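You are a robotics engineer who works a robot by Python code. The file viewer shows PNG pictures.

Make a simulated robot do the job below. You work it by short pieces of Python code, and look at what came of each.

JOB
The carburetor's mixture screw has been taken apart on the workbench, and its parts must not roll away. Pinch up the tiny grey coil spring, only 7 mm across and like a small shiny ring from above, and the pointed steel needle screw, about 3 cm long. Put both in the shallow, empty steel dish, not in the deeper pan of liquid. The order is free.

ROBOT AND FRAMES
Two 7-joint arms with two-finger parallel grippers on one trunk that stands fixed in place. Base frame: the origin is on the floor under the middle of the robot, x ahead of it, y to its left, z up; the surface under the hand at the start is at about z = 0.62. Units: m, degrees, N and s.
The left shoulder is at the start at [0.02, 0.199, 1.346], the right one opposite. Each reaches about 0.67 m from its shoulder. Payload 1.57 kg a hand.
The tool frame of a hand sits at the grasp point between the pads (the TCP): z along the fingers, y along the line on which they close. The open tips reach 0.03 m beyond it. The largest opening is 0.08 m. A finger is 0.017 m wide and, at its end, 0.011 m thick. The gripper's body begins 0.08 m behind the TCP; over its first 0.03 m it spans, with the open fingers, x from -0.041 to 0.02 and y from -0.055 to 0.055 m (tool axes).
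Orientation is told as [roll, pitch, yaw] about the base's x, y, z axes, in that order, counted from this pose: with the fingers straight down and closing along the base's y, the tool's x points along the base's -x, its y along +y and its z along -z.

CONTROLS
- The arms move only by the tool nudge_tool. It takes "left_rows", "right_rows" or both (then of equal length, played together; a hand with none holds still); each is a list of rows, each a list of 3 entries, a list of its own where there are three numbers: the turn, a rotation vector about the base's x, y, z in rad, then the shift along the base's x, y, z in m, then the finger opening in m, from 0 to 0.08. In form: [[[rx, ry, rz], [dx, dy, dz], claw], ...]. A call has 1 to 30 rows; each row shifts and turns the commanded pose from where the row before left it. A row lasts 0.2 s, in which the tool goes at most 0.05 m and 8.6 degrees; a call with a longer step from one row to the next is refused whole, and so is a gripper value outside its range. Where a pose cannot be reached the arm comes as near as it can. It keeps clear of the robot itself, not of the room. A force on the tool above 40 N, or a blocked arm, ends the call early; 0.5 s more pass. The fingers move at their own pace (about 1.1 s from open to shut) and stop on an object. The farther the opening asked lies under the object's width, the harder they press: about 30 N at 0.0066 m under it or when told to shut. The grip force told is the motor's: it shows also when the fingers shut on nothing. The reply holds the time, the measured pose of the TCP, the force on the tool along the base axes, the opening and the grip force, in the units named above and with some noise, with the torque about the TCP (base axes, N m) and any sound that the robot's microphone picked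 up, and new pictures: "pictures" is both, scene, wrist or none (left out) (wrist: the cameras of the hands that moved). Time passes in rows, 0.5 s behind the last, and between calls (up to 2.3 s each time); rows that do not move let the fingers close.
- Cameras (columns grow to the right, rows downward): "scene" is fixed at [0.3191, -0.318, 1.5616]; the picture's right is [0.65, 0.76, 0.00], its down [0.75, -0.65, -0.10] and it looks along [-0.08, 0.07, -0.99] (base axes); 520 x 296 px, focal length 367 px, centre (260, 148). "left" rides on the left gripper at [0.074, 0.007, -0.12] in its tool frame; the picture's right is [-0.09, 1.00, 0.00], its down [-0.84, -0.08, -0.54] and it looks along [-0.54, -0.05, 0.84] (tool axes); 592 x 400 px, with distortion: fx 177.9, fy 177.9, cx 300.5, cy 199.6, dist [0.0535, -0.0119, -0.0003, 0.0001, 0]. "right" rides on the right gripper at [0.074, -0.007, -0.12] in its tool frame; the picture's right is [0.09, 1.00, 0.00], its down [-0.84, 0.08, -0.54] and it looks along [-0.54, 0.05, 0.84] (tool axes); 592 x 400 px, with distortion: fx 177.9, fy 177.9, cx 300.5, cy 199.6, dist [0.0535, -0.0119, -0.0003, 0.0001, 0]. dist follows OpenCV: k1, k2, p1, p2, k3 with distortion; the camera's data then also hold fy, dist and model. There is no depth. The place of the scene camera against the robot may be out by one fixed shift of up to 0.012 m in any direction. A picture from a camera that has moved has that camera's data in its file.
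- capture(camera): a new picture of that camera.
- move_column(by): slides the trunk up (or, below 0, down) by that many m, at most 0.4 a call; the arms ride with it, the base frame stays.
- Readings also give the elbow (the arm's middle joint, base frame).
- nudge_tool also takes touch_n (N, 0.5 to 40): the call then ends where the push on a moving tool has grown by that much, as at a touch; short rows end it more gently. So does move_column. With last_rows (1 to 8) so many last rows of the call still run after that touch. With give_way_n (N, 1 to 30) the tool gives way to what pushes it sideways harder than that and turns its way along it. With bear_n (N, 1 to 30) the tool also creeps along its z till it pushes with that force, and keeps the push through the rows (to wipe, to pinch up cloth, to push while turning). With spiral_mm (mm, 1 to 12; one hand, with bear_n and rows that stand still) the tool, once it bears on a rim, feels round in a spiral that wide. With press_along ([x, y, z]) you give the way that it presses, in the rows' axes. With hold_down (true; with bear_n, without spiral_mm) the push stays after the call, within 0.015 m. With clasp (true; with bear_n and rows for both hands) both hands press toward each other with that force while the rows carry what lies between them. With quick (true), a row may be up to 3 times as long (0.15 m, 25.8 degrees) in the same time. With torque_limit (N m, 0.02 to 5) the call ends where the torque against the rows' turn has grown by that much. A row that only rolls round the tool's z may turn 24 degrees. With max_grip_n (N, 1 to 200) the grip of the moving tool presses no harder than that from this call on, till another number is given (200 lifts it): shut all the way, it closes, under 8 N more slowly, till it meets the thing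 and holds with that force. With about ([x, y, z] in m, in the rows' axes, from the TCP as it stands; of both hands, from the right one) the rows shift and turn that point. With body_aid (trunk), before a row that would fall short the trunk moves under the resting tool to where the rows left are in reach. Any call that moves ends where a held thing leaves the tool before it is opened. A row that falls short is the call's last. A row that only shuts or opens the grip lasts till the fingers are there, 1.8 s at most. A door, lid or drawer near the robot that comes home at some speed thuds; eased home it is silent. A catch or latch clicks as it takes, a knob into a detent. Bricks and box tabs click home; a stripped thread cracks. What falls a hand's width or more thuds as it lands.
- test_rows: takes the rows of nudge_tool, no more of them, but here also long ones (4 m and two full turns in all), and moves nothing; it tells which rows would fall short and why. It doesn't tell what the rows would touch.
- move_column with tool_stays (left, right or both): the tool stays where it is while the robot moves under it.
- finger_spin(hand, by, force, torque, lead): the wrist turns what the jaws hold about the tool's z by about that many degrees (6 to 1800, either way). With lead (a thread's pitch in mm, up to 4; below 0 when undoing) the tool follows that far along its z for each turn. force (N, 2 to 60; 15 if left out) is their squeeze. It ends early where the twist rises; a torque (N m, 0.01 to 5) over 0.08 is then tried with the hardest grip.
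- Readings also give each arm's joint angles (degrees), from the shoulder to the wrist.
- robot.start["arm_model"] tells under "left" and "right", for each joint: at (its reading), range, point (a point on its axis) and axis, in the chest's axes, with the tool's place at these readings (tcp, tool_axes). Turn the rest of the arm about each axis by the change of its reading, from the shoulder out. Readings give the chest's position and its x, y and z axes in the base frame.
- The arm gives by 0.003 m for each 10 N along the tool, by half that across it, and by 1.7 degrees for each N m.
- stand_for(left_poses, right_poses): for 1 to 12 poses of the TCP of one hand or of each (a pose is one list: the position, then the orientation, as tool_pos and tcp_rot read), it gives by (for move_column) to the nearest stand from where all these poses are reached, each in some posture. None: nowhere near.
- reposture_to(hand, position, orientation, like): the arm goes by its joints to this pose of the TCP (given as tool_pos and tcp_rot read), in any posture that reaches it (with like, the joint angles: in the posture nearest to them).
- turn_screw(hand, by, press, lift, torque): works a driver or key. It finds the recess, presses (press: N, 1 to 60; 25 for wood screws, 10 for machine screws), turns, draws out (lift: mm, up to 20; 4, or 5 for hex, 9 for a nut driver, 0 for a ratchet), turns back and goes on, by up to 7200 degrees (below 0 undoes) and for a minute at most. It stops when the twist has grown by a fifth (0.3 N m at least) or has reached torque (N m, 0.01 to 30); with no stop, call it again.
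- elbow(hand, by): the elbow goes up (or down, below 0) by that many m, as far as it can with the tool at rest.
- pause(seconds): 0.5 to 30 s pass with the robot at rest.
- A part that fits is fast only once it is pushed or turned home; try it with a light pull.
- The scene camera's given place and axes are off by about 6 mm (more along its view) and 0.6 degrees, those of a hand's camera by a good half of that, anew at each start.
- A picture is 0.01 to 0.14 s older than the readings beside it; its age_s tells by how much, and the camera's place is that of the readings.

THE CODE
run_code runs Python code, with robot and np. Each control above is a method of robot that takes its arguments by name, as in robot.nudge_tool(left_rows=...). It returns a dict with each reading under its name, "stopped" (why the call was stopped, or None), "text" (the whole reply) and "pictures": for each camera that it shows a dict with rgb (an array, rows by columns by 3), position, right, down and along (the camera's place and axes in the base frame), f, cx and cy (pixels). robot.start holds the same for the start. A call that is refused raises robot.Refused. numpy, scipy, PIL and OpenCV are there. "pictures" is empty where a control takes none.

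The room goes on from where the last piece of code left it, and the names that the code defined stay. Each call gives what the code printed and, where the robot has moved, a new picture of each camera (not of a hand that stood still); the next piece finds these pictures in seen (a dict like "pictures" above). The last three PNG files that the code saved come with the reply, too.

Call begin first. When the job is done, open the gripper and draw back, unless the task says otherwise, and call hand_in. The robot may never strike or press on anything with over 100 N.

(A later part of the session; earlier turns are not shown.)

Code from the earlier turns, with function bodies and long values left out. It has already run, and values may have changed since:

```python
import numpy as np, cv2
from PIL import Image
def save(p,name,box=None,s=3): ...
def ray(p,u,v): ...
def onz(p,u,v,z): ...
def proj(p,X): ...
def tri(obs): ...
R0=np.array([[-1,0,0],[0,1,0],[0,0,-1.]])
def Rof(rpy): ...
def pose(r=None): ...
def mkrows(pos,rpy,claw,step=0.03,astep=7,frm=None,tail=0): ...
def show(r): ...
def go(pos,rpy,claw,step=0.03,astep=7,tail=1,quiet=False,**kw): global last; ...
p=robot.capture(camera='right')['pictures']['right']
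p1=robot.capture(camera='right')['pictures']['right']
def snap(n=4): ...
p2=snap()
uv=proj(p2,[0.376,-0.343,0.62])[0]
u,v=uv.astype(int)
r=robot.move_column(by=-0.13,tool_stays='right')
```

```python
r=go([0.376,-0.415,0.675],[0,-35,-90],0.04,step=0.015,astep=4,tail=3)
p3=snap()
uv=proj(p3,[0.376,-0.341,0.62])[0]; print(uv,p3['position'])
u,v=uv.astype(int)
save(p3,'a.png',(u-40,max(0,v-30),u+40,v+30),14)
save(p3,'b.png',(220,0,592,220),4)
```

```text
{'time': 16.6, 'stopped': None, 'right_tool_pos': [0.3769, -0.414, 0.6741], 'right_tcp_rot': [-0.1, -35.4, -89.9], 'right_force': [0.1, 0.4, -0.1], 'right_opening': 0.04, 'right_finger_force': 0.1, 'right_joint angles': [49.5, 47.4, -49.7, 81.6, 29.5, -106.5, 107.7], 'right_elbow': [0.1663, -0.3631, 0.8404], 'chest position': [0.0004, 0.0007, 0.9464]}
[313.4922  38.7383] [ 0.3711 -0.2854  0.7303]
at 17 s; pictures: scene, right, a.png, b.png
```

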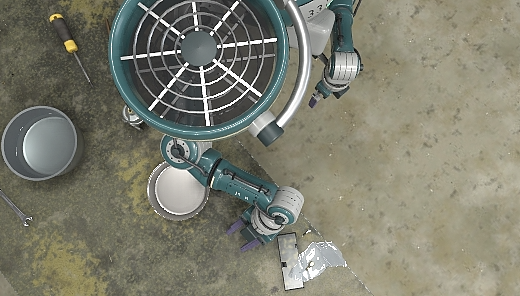

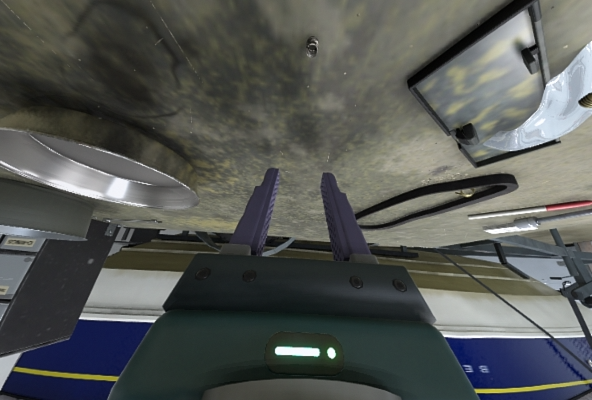

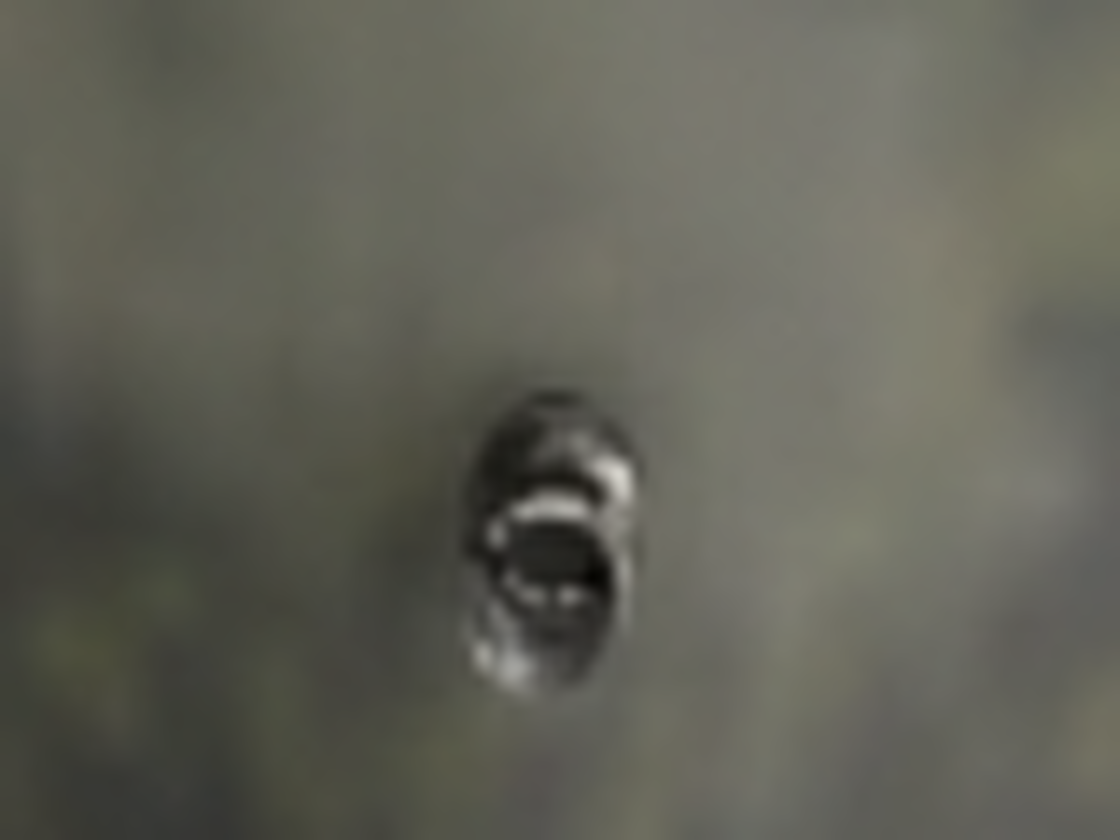

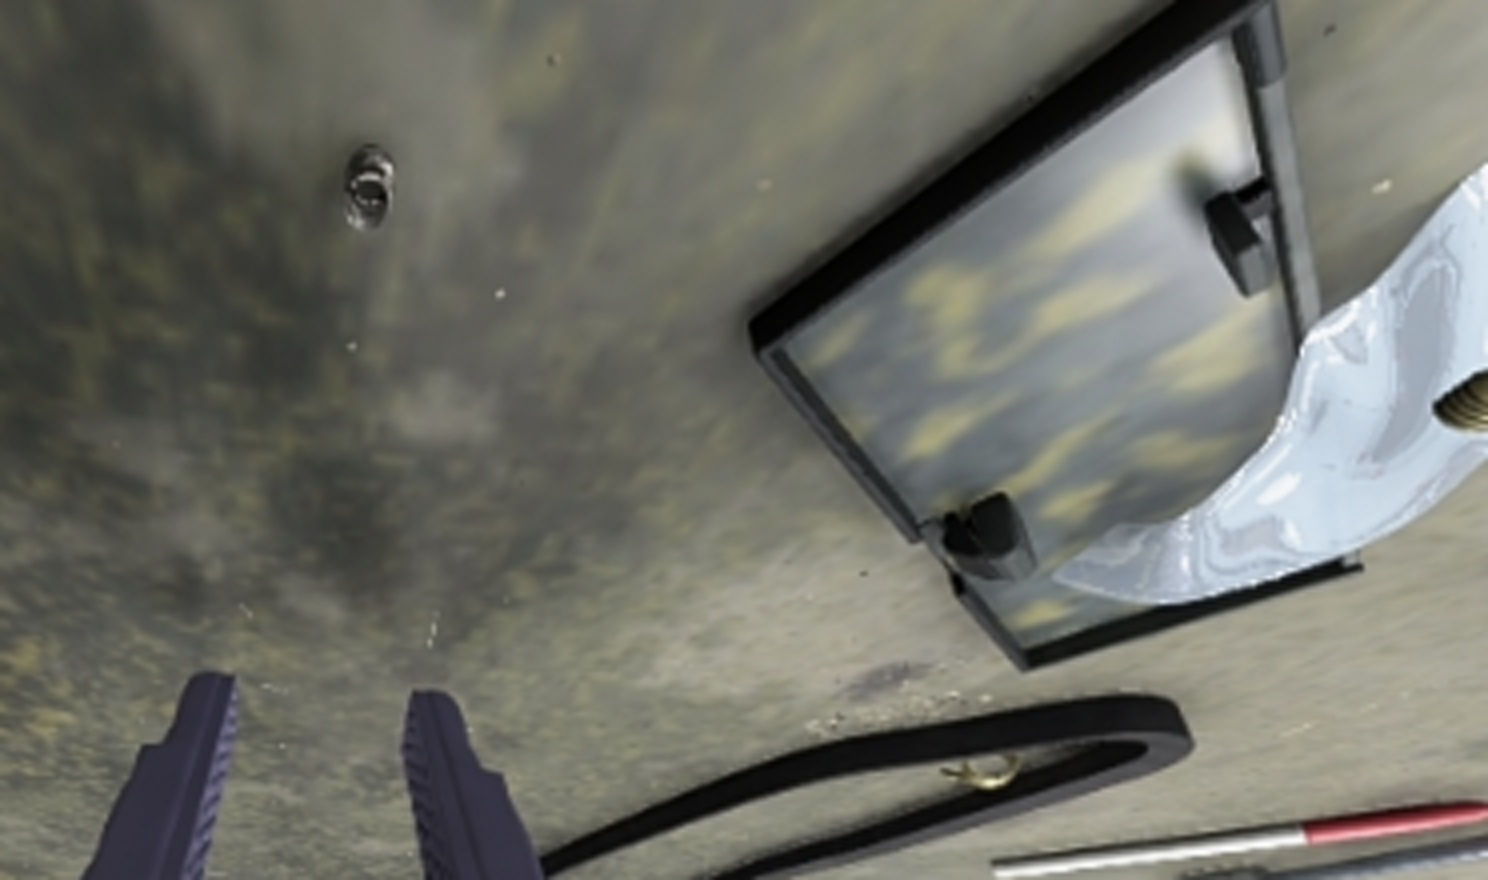

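```python
r=go([0.385,-0.345,0.668],[0,-35,-90],0.04,step=0.015,astep=4,tail=3)
p4=snap()
uv=proj(p4,[0.376,-0.341,0.62])[0]; print(uv,p4['position'])
u,v=uv.astype(int)
save(p4,'a.png',(u-40,max(0,v-30),u+40,v+30),14)
save(p4,'b.png',(380,0,592,160),7)
```

```text
{'time': 18.3, 'stopped': None, 'right_tool_pos': [0.3847, -0.3449, 0.6676], 'right_tcp_rot': [0.3, -35.0, -90.2], 'right_force': [0.5, -0.6, 0.3], 'right_opening': 0.04, 'right_finger_force': 0.0, 'right_joint angles': [51.6, 37.9, -53.8, 82.8, 28.2, -113.0, 115.9], 'right_elbow': [0.1881, -0.3296, 0.8329], 'chest position': [0.0003, -0.0002, 0.9446]}
[293.9115 141.7207] [ 0.3774 -0.2156  0.7253]
at 18 s; pictures: scene, right, a.png, b.png
```

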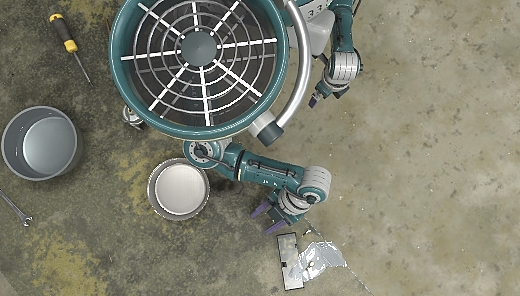

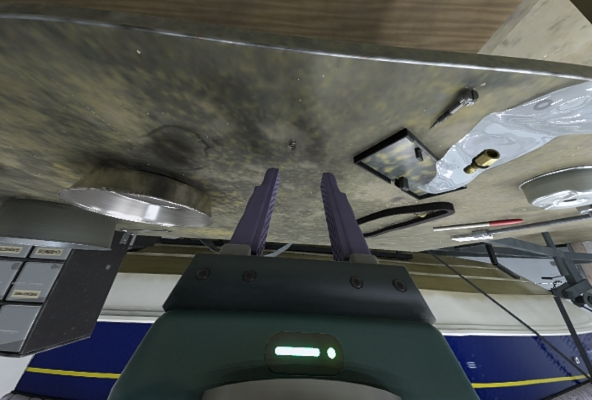

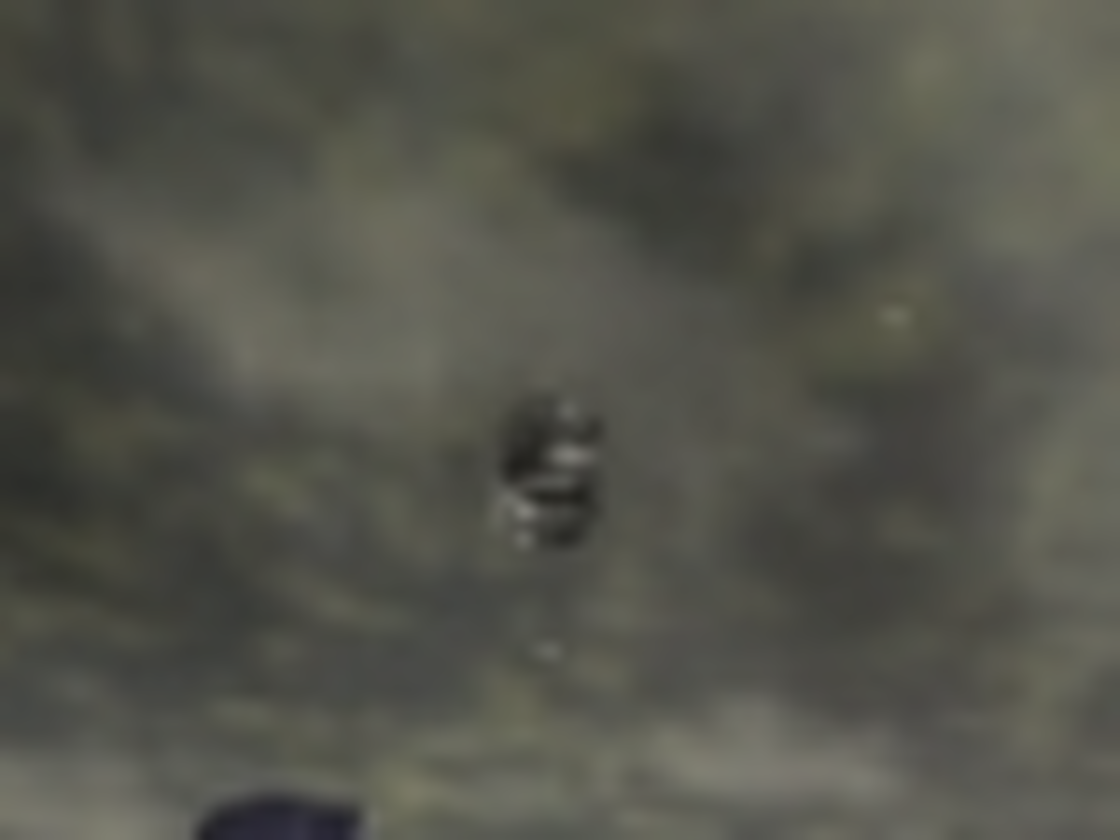

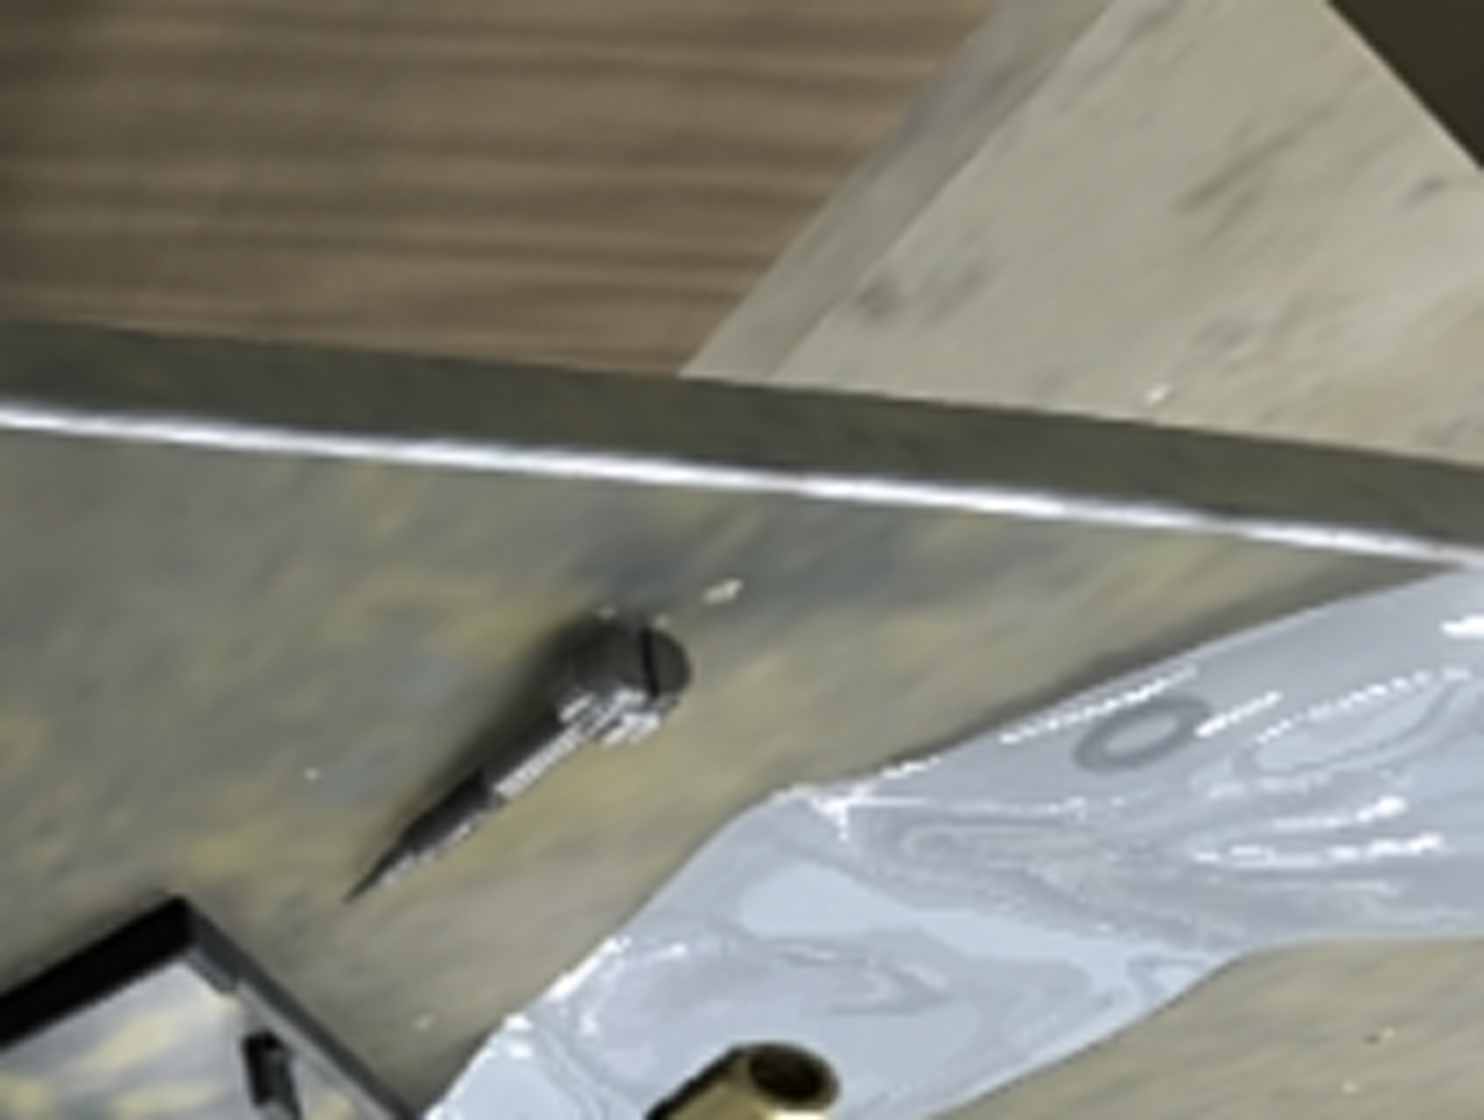

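```python
print('spring',tri([(p3,311.96,46.7),(p4,291.8,144.2),(p2,294.6,174.0),(p1,295,158)]))
print('speck',tri([(p3,307.6,86.1),(p4,291.7,157.0),(p2,292.9,190.9)]))
print('screw tip',tri([(p4,380+347/7-.5,903/7-.5),(p2,220+871/5-.5,60+488/5-.5),(p1,200+886/5-.5,60+416/5-.5)]))
print('screw head',tri([(p4,380+625/7-.5,677/7-.5),(p2,220+941/5-.5,60+352/5-.5),(p1,200+933/5-.5,60+310/5-.5)]))
r=go([0.335,-0.345,0.69],[0,-20,-90],0.02,step=0.015,astep=4,tail=0,quiet=True)
r=go([0.335,-0.345,0.67],[0,0,-90],0.02,step=0.015,astep=4,tail=3)
r=robot.nudge_tool(right_rows=[[[0,0,0],[0,0,-0.0012],0.02]]*25,touch_n=2.5); last=r; show(r); print(r['text'])
```

```text
spring (array([ 0.3751, -0.3384,  0.626 ]), [array([ 0.1, -7.1]), array([0.7, 1.1]), array([ 0.2, -0.4]), array([-0.5,  1.6])])
speck (array([ 0.3751, -0.3642,  0.6198]), [array([-0.9, -2.1]), array([0.3, 0.4]), array([0.2, 0.7])])
screw tip (array([ 0.4737, -0.3103,  0.6241]), [array([ 2.8, -0.1]), array([ 0.8, -1.7]), array([-1.9,  1.8])])
screw head (array([ 0.4767, -0.285 ,  0.624 ]), [array([ 2.4, -0.7]), array([ 0.9, -0.9]), array([-1.5,  1.3])])
{'time': 21.5, 'stopped': None, 'right_tool_pos': [0.3366, -0.3443, 0.6696], 'right_tcp_rot': [0.0, 0.4, -90.3], 'right_force': [0.2, -0.8, 0.0], 'right_opening': 0.0199, 'right_finger_force': 0.0, 'right_joint angles': [43.7, 62.5, -42.6, 93.0, 71.0, -95.0, 111.4], 'right_elbow': [0.1215, -0.403, 0.8684], 'chest position': [-0.0005, -0.0001, 0.9449]}
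{'time': 25.8, 'stopped': "stopped in row 19 (right hand): the force on the tool changed by as much as was asked; the commanded pose now lies on the row's line, as far along as the tool got", 'right_tool_pos': [0.3368, -0.3472, 0.65], 'right_tcp_rot': [0.1, 0.3, -90.3], 'right_force': [0.0, -0.1, 0.2], 'right_opening': 0.0199, 'right_finger_force': 0.0, 'right_joint angles': [41.6, 61.4, -43.4, 91.1, 69.3, -92.1, 110.5], 'right_elbow': [0.1232, -0.3999, 0.8615], 'chest position': [-0.0005, -0.0001, 0.9449]}
time: 25.8
left_tool_pos: [0.2422, -0.0019, 0.5733]
left_tcp_rot: [0.0, 0.0, 0.0]
left_force: [-0.4, -0.3, -0.4]
left_ft_torque: [0.02, 0.0, 0.03]
left_opening: 0.08
left_finger_force: 0.1
left_joint angles: [12.2, -8.2, -42.8, 98.7, 2.6, -113.1, 44.4]
left_elbow: [0.0869, 0.1447, 0.7236]
right_tool_pos: [0.3368, -0.3472, 0.65]
right_tcp_rot: [0.1, 0.3, -90.3]
right_force: [0.0, -0.1, 0.2]
right_ft_torque: [0.0, -0.01, 0.0]
right_opening: 0.0199
right_finger_force: 0.0
right_joint angles: [41.6, 61.4, -43.4, 91.1, 69.3, -92.1, 110.5]
right_elbow: [0.1232, -0.3999, 0.8615]
right joints allow a turn about the tool's z of: [60.0, -280.0]
trunk travel left (down, up): [-0.321, 0.919]
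chest position: [-0.0005, -0.0001, 0.9449]
chest axes: [[1.0, 0.0, 0.0], [0.0, 1.0, 0.0], [0.0, 0.0, 1.0]]
stopped in row 19 (right hand): the force on the tool changed by as much as was asked; the commanded pose now lies on the row's line, as far along as the tool got
at 26 s; pictures: scene, right
```

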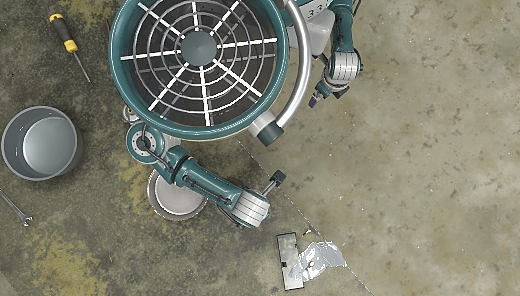

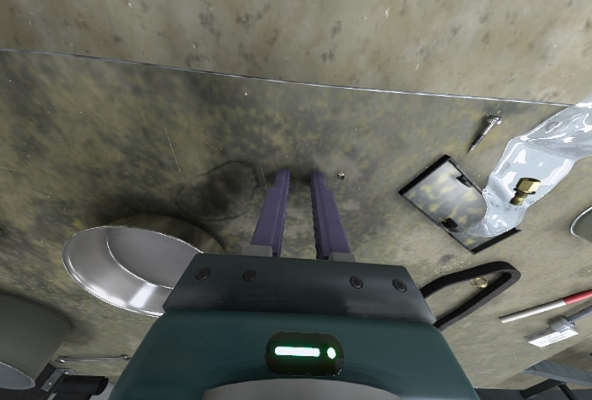

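```python
p5=snap(); r=robot.pause(seconds=1); last=r; show(r)
def toolpts(r,pts):
    p,rpy=pose(r); Rm=Rof(rpy)@R0
    return p+np.array(pts)@Rm.T
def overlay(p,name,box,s,pts=[],gamma=0.7):
    im=p['rgb'][box[1]:box[3],box[0]:box[2]]
    im=(255*(im/255.)**gamma).astype(np.uint8)
    im=cv2.resize(np.ascontiguousarray(im),None,fx=s,fy=s,interpolation=cv2.INTER_CUBIC)
    for X in pts:
        u,v=proj(p,X)[0]; cv2.circle(im,(int(round((u-box[0]+.5)*s-.5)),int(round((v-box[1]+.5)*s-.5))),3,(255,0,0),-1)
    Image.fromarray(im).save(name)
w=0.01
tips=toolpts(r,[[sx*0.0085,sy*w,0.03] for sx in (-1,1) for sy in (-1,1)]+[[0,0,0.03]])
print(proj(p5,tips))
overlay(p5,'a.png',(260,150,360,220),14,tips)
```

```text
{'time': 26.8, 'stopped': None, 'right_tool_pos': [0.3368, -0.3473, 0.6501], 'right_tcp_rot': [0.1, 0.3, -90.3], 'right_force': [-0.1, 0.2, -0.4], 'right_opening': 0.0199, 'right_finger_force': 0.0, 'right_joint angles': [41.6, 61.4, -43.4, 91.1, 69.3, -92.0, 110.5], 'right_elbow': [0.1232, -0.3999, 0.8615], 'chest position': [-0.0005, -0.0001, 0.9449]}
[[290.485  187.2166]
 [310.989  188.8902]
 [291.6392 170.9701]
 [313.3067 172.8397]
 [301.6124 180.2127]]
at 27 s; pictures: scene, a.png
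```

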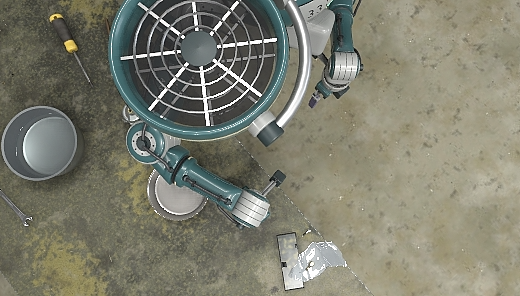

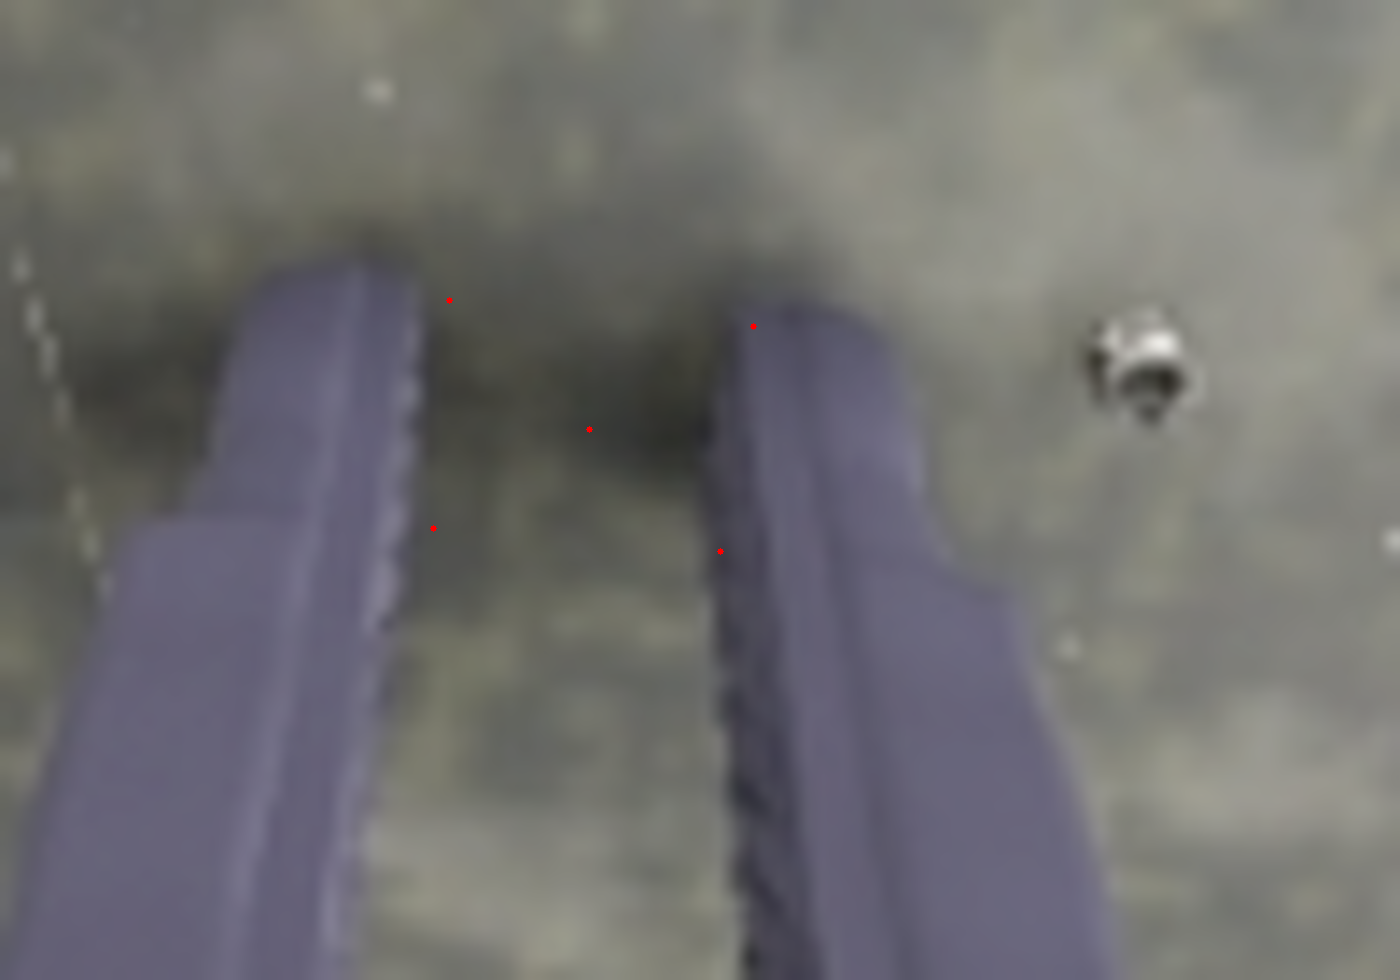

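```python
OFF=np.array([1.7,2.0])
sp=onz(p5,341.1+OFF[0],175.8+OFF[1],0.623); print('spring',sp)
r=go([0.337,-0.347,0.672],[0,0,-90],0.02,step=0.008,quiet=True)
r=go([sp[0],sp[1],0.672],[0,0,-90],0.02,step=0.008,tail=2)
r=go([sp[0],sp[1],0.662],[0,0,-90],0.02,step=0.003,tail=3)
p6=snap()
tips=toolpts(r,[[sx*0.0085,sy*w,0.03] for sx in (-1,1) for sy in (-1,1)])
overlay(p6,'a.png',(260,145,345,205),14,list(tips)+[sp])
print(proj(p6,sp))
```

```text
spring [ 0.3741 -0.3401  0.623 ]
{'time': 29.1, 'stopped': None, 'right_tool_pos': [0.3743, -0.3385, 0.6733], 'right_tcp_rot': [-0.3, -0.2, -89.8], 'right_force': [-0.4, 0.6, 0.2], 'right_opening': 0.0199, 'right_finger_force': 0.1, 'right_joint angles': [51.8, 52.7, -44.8, 79.8, 65.8, -98.5, 106.1], 'right_elbow': [0.1563, -0.3757, 0.861], 'chest position': [-0.0006, -0.0001, 0.9449]}
{'time': 30.6, 'stopped': None, 'right_tool_pos': [0.3745, -0.3411, 0.6618], 'right_tcp_rot': [0.0, 0.3, -89.8], 'right_force': [0.4, 0.4, -0.3], 'right_opening': 0.0199, 'right_finger_force': 0.1, 'right_joint angles': [50.5, 52.5, -44.8, 78.5, 65.5, -96.3, 105.1], 'right_elbow': [0.154, -0.3798, 0.8595], 'chest position': [-0.0005, -0.0001, 0.9449]}
[[300.2449 174.0317]]
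at 31 s; pictures: scene, right, a.png
```

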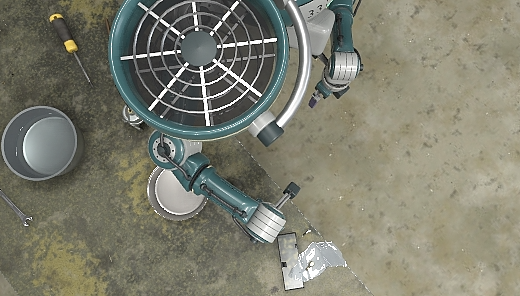

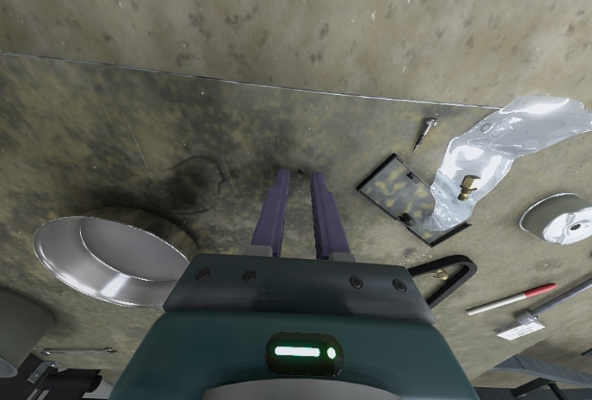

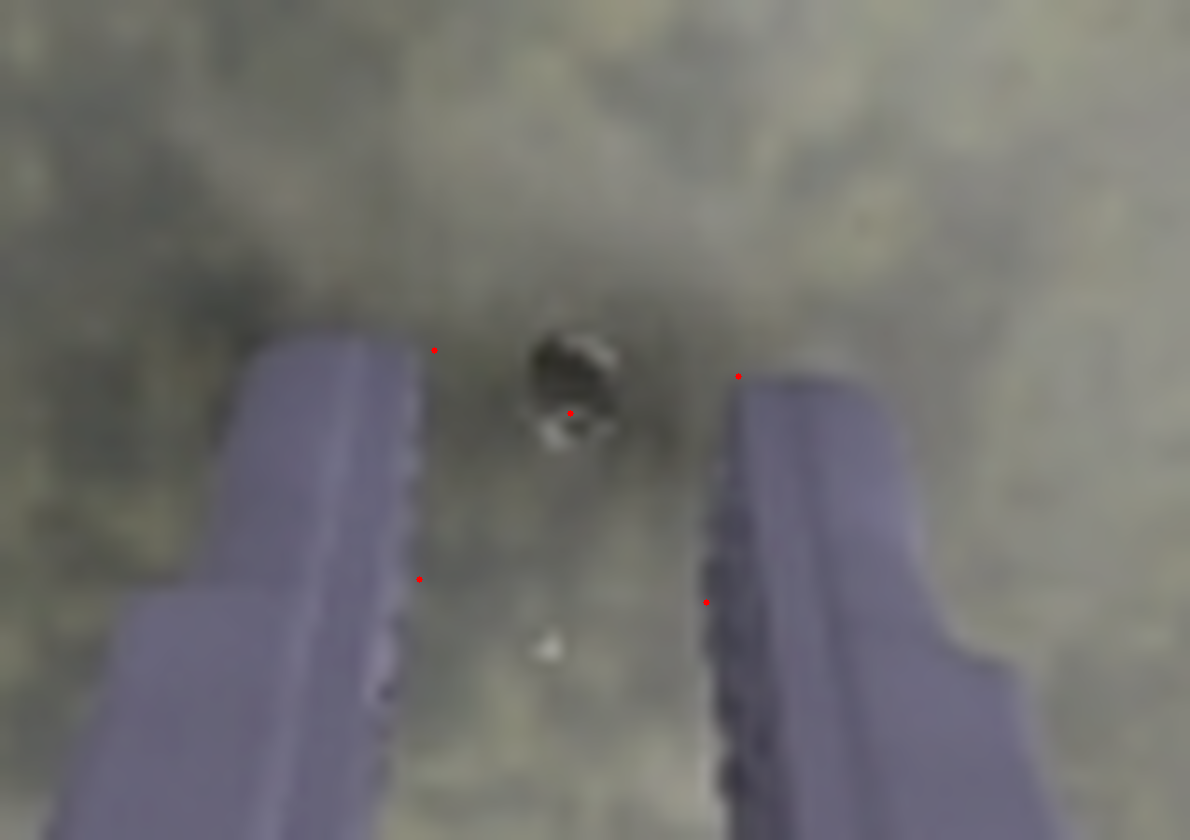

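```python
r=go([0.3747,-0.3395,0.6512],[0,0,-90],0.02,step=0.0015,tail=3,touch_n=3)
p7=snap()
tips=toolpts(r,[[sx*0.0085,sy*w,0.03] for sx in (-1,1) for sy in (-1,1)]+[[0,0,0.028]])
overlay(p7,'a.png',(260,145,345,205),14,list(tips))
```

```text
{'time': 33.0, 'stopped': None, 'right_tool_pos': [0.3744, -0.3408, 0.6512], 'right_tcp_rot': [0.4, 0.0, -89.8], 'right_force': [0.7, -0.6, -0.3], 'right_opening': 0.0199, 'right_finger_force': 0.0, 'right_joint angles': [48.9, 52.4, -45.0, 78.7, 64.6, -94.4, 105.4], 'right_elbow': [0.1555, -0.3808, 0.8515], 'chest position': [-0.0005, -0.0001, 0.9449]}
at 33 s; pictures: scene, right, a.png
```

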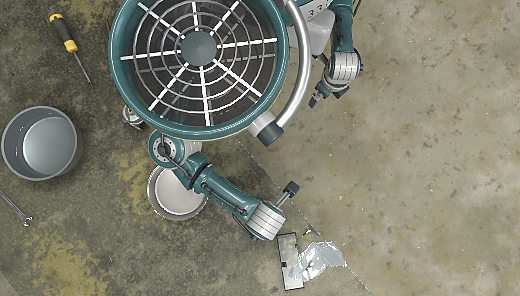

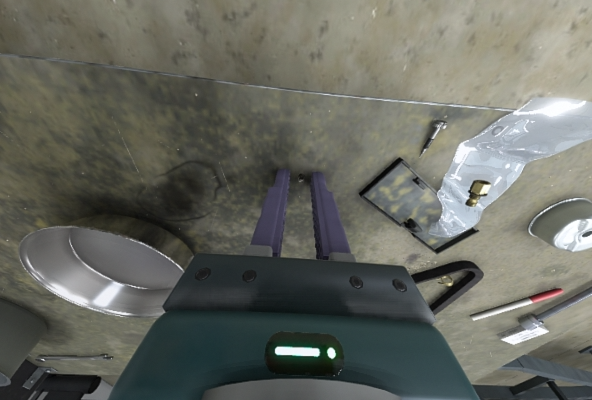

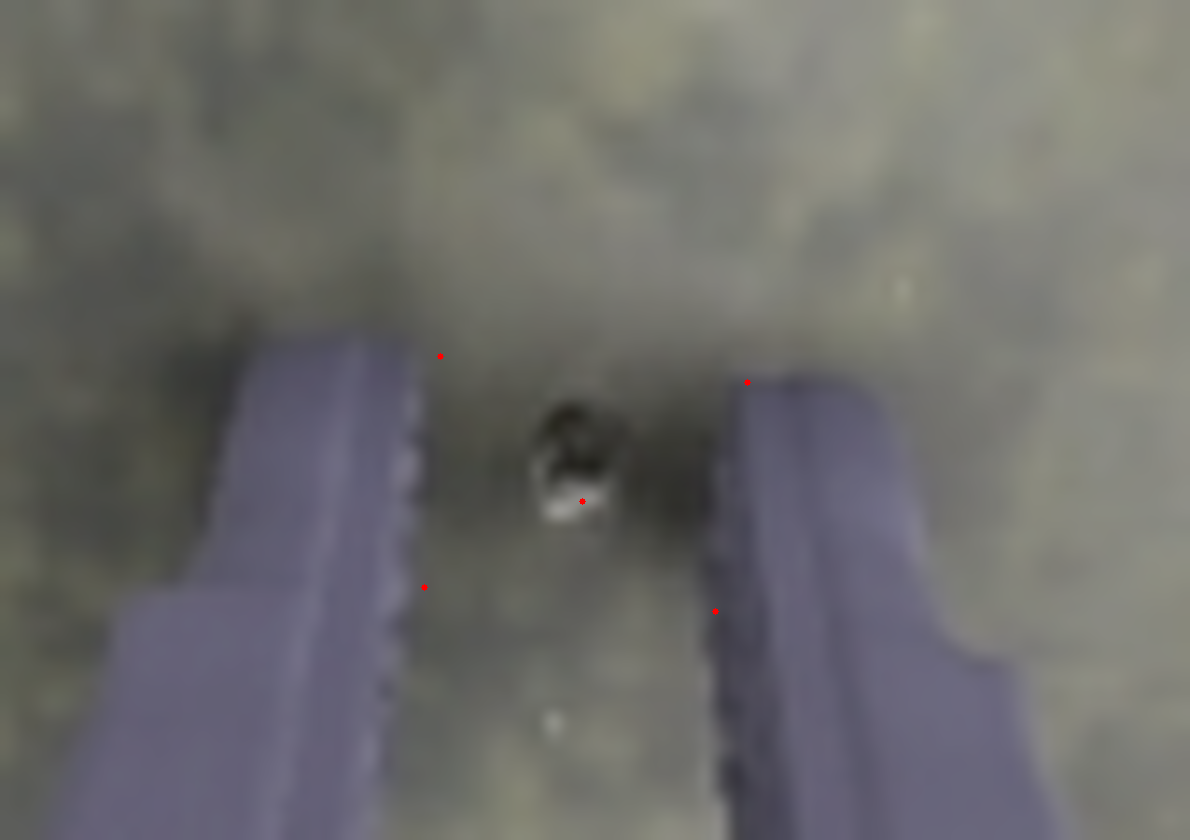

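```python
Z=[[0,0,0],[0,0,0]]
r=robot.nudge_tool(right_rows=[Z+[0.012]]*3,max_grip_n=5); last=r; show(r)
r=robot.nudge_tool(right_rows=[Z+[0.0]]*8,max_grip_n=5); last=r; show(r)
p8=snap()
overlay(p8,'a.png',(260,145,345,205),14)
```

```text
{'time': 35.0, 'stopped': None, 'right_tool_pos': [0.3744, -0.3408, 0.6512], 'right_tcp_rot': [0.4, 0.0, -89.8], 'right_force': [-0.3, -0.3, 0.2], 'right_opening': 0.0115, 'right_finger_force': 0.1, 'right_joint angles': [48.9, 52.4, -45.0, 78.7, 64.6, -94.4, 105.4], 'right_elbow': [0.1555, -0.3808, 0.8515], 'chest position': [-0.0005, -0.0001, 0.9449]}
{'time': 37.2, 'stopped': None, 'right_tool_pos': [0.3744, -0.3408, 0.6512], 'right_tcp_rot': [0.4, 0.0, -89.8], 'right_force': [0.3, -1.0, -0.6], 'right_opening': 0.0055, 'right_finger_force': 7.2, 'right_joint angles': [48.9, 52.4, -45.0, 78.7, 64.6, -94.4, 105.4], 'right_elbow': [0.1555, -0.3808, 0.8515], 'chest position': [-0.0005, -0.0001, 0.9449]}
at 37 s; pictures: scene, right, a.png
```

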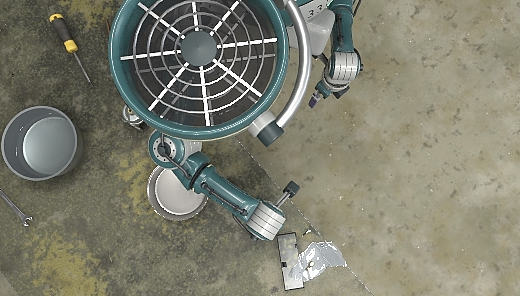

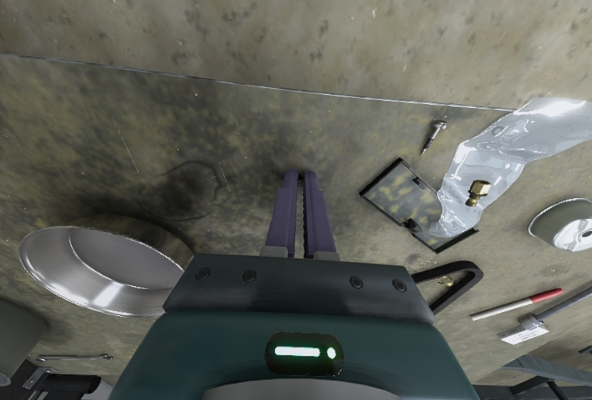

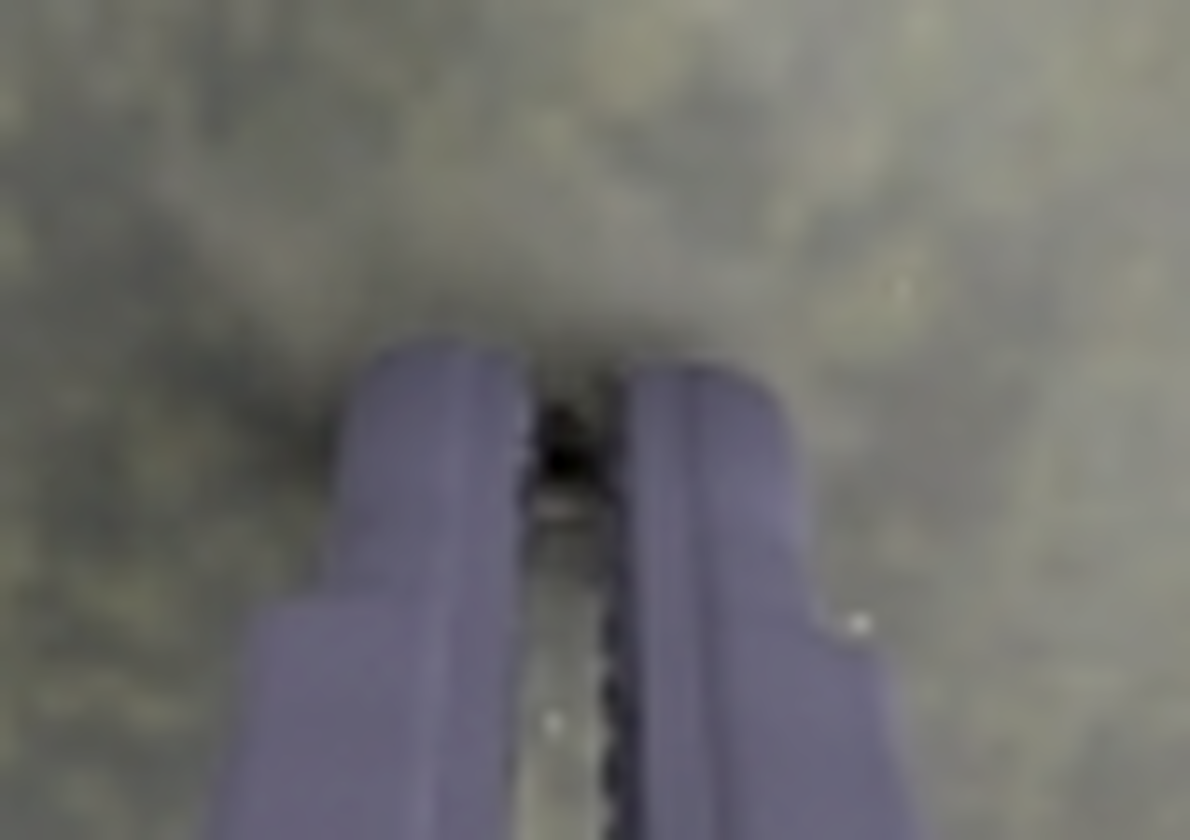

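```python
r=go([0.3744,-0.3408,0.675],[0,0,-90],0.0,step=0.004,tail=2)
p9=snap()
overlay(p9,'a.png',(260,135,345,205),12)
```

```text
{'time': 38.9, 'stopped': None, 'right_tool_pos': [0.3753, -0.3386, 0.6741], 'right_tcp_rot': [-0.4, -0.1, -90.3], 'right_force': [0.2, 0.5, -0.1], 'right_opening': 0.0055, 'right_finger_force': 7.4, 'right_joint angles': [52.1, 52.6, -44.2, 79.7, 65.6, -99.2, 106.5], 'right_elbow': [0.1593, -0.3816, 0.8595], 'chest position': [-0.0005, -0.0001, 0.9449]}
at 39 s; pictures: scene, right, a.png
```

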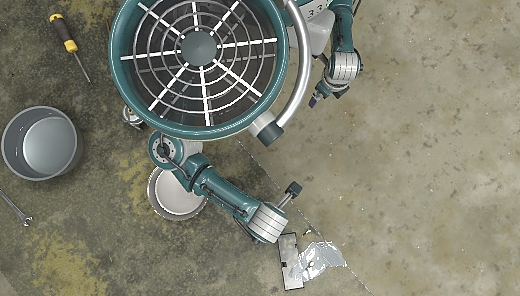

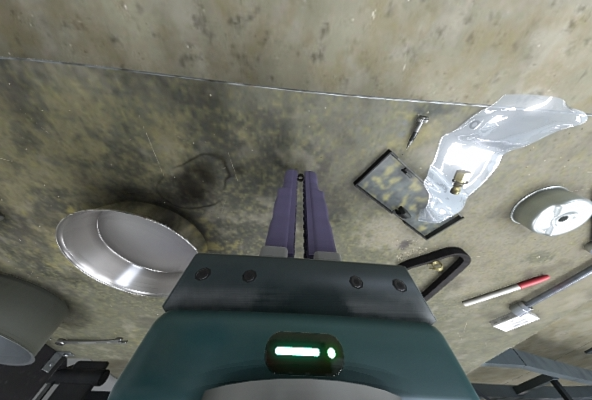

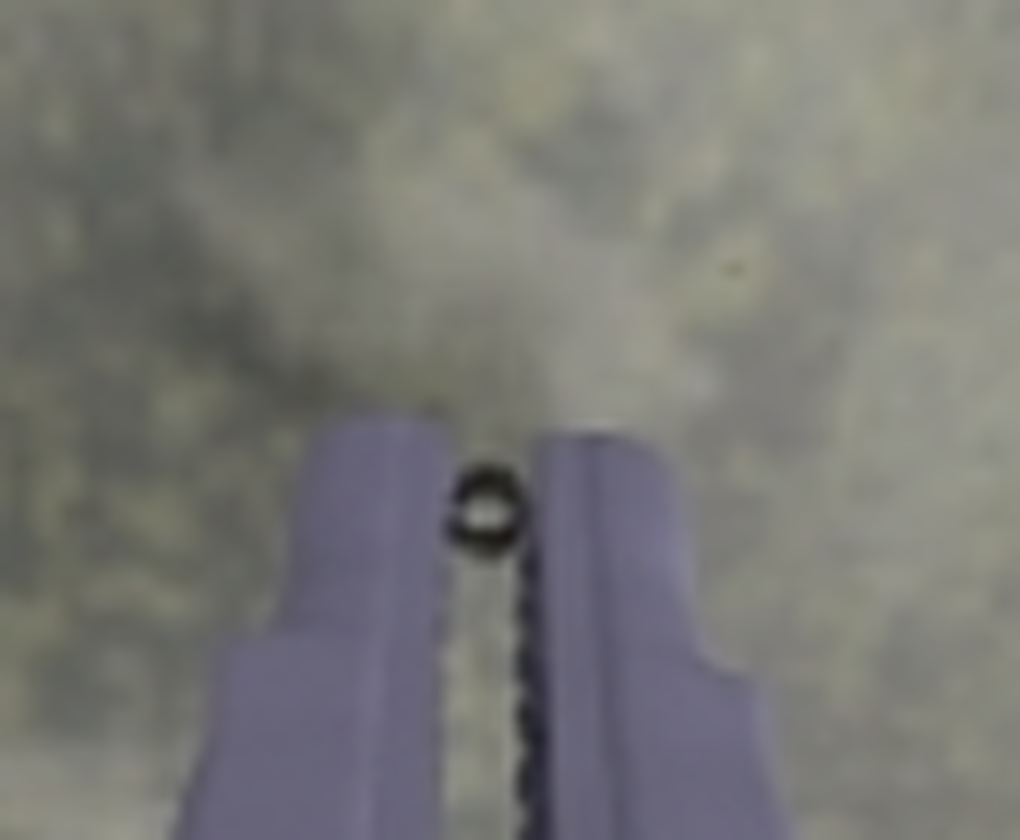

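```python
r=robot.move_column(by=0.07); last=r; show(r)
print(robot.test_rows(right_rows=mkrows([0.195,-0.468,0.745],[0,0,-90],0.0)+[[[0,0,0],[0,0,-0.095],0.0]])['text'])
pp=snap(2); overlay(pp,'a.png',(260,135,345,205),8)
```

```text
{'time': 40.3, 'stopped': None, 'right_tool_pos': [0.3735, -0.3396, 0.7456], 'right_tcp_rot': [-0.4, -0.1, -90.3], 'right_force': [-0.3, -0.3, -0.1], 'right_opening': 0.0055, 'right_finger_force': 6.7, 'right_joint angles': [52.6, 52.9, -45.4, 79.5, 66.2, -98.5, 106.6], 'right_elbow': [0.1596, -0.3818, 0.9343], 'chest position': [-0.0003, -0.0004, 1.0159]}
every row is in reach
at 40 s; pictures: scene, right, left, a.png
```

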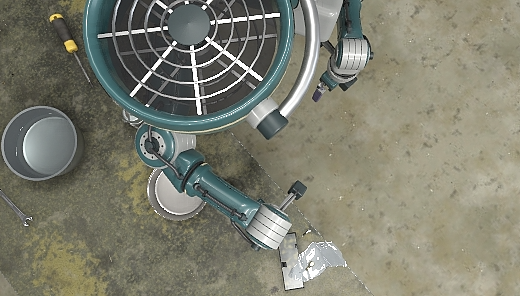

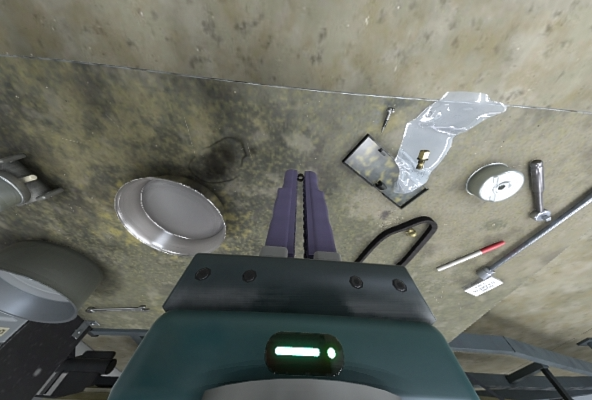

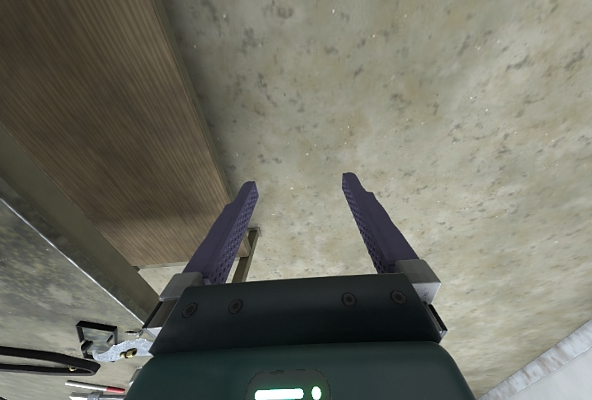

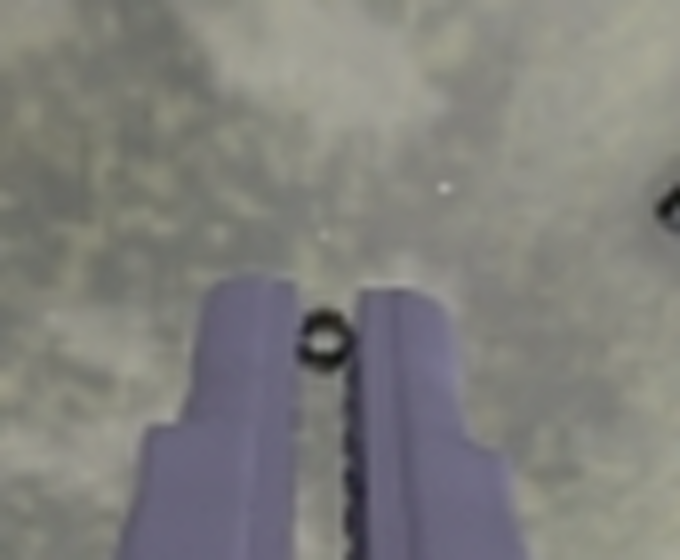

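```python
pa=pp
r=go([0.19,-0.466,0.725],[0,0,-90],0.0,step=0.012,tail=2)
pb=snap(); save(pb,'a.png',(190,90,420,280),6)
```

```text
{'time': 45.0, 'stopped': None, 'right_tool_pos': [0.1907, -0.4677, 0.7264], 'right_tcp_rot': [-0.1, 0.0, -90.0], 'right_force': [0.4, 0.6, 0.6], 'right_opening': 0.0055, 'right_finger_force': 7.4, 'right_joint angles': [30.6, 105.8, -64.5, 102.5, 98.0, -55.6, 87.9], 'right_elbow': [0.007, -0.4368, 1.0608], 'chest position': [-0.0002, -0.0005, 1.0159]}
at 45 s; pictures: scene, right, a.png
```

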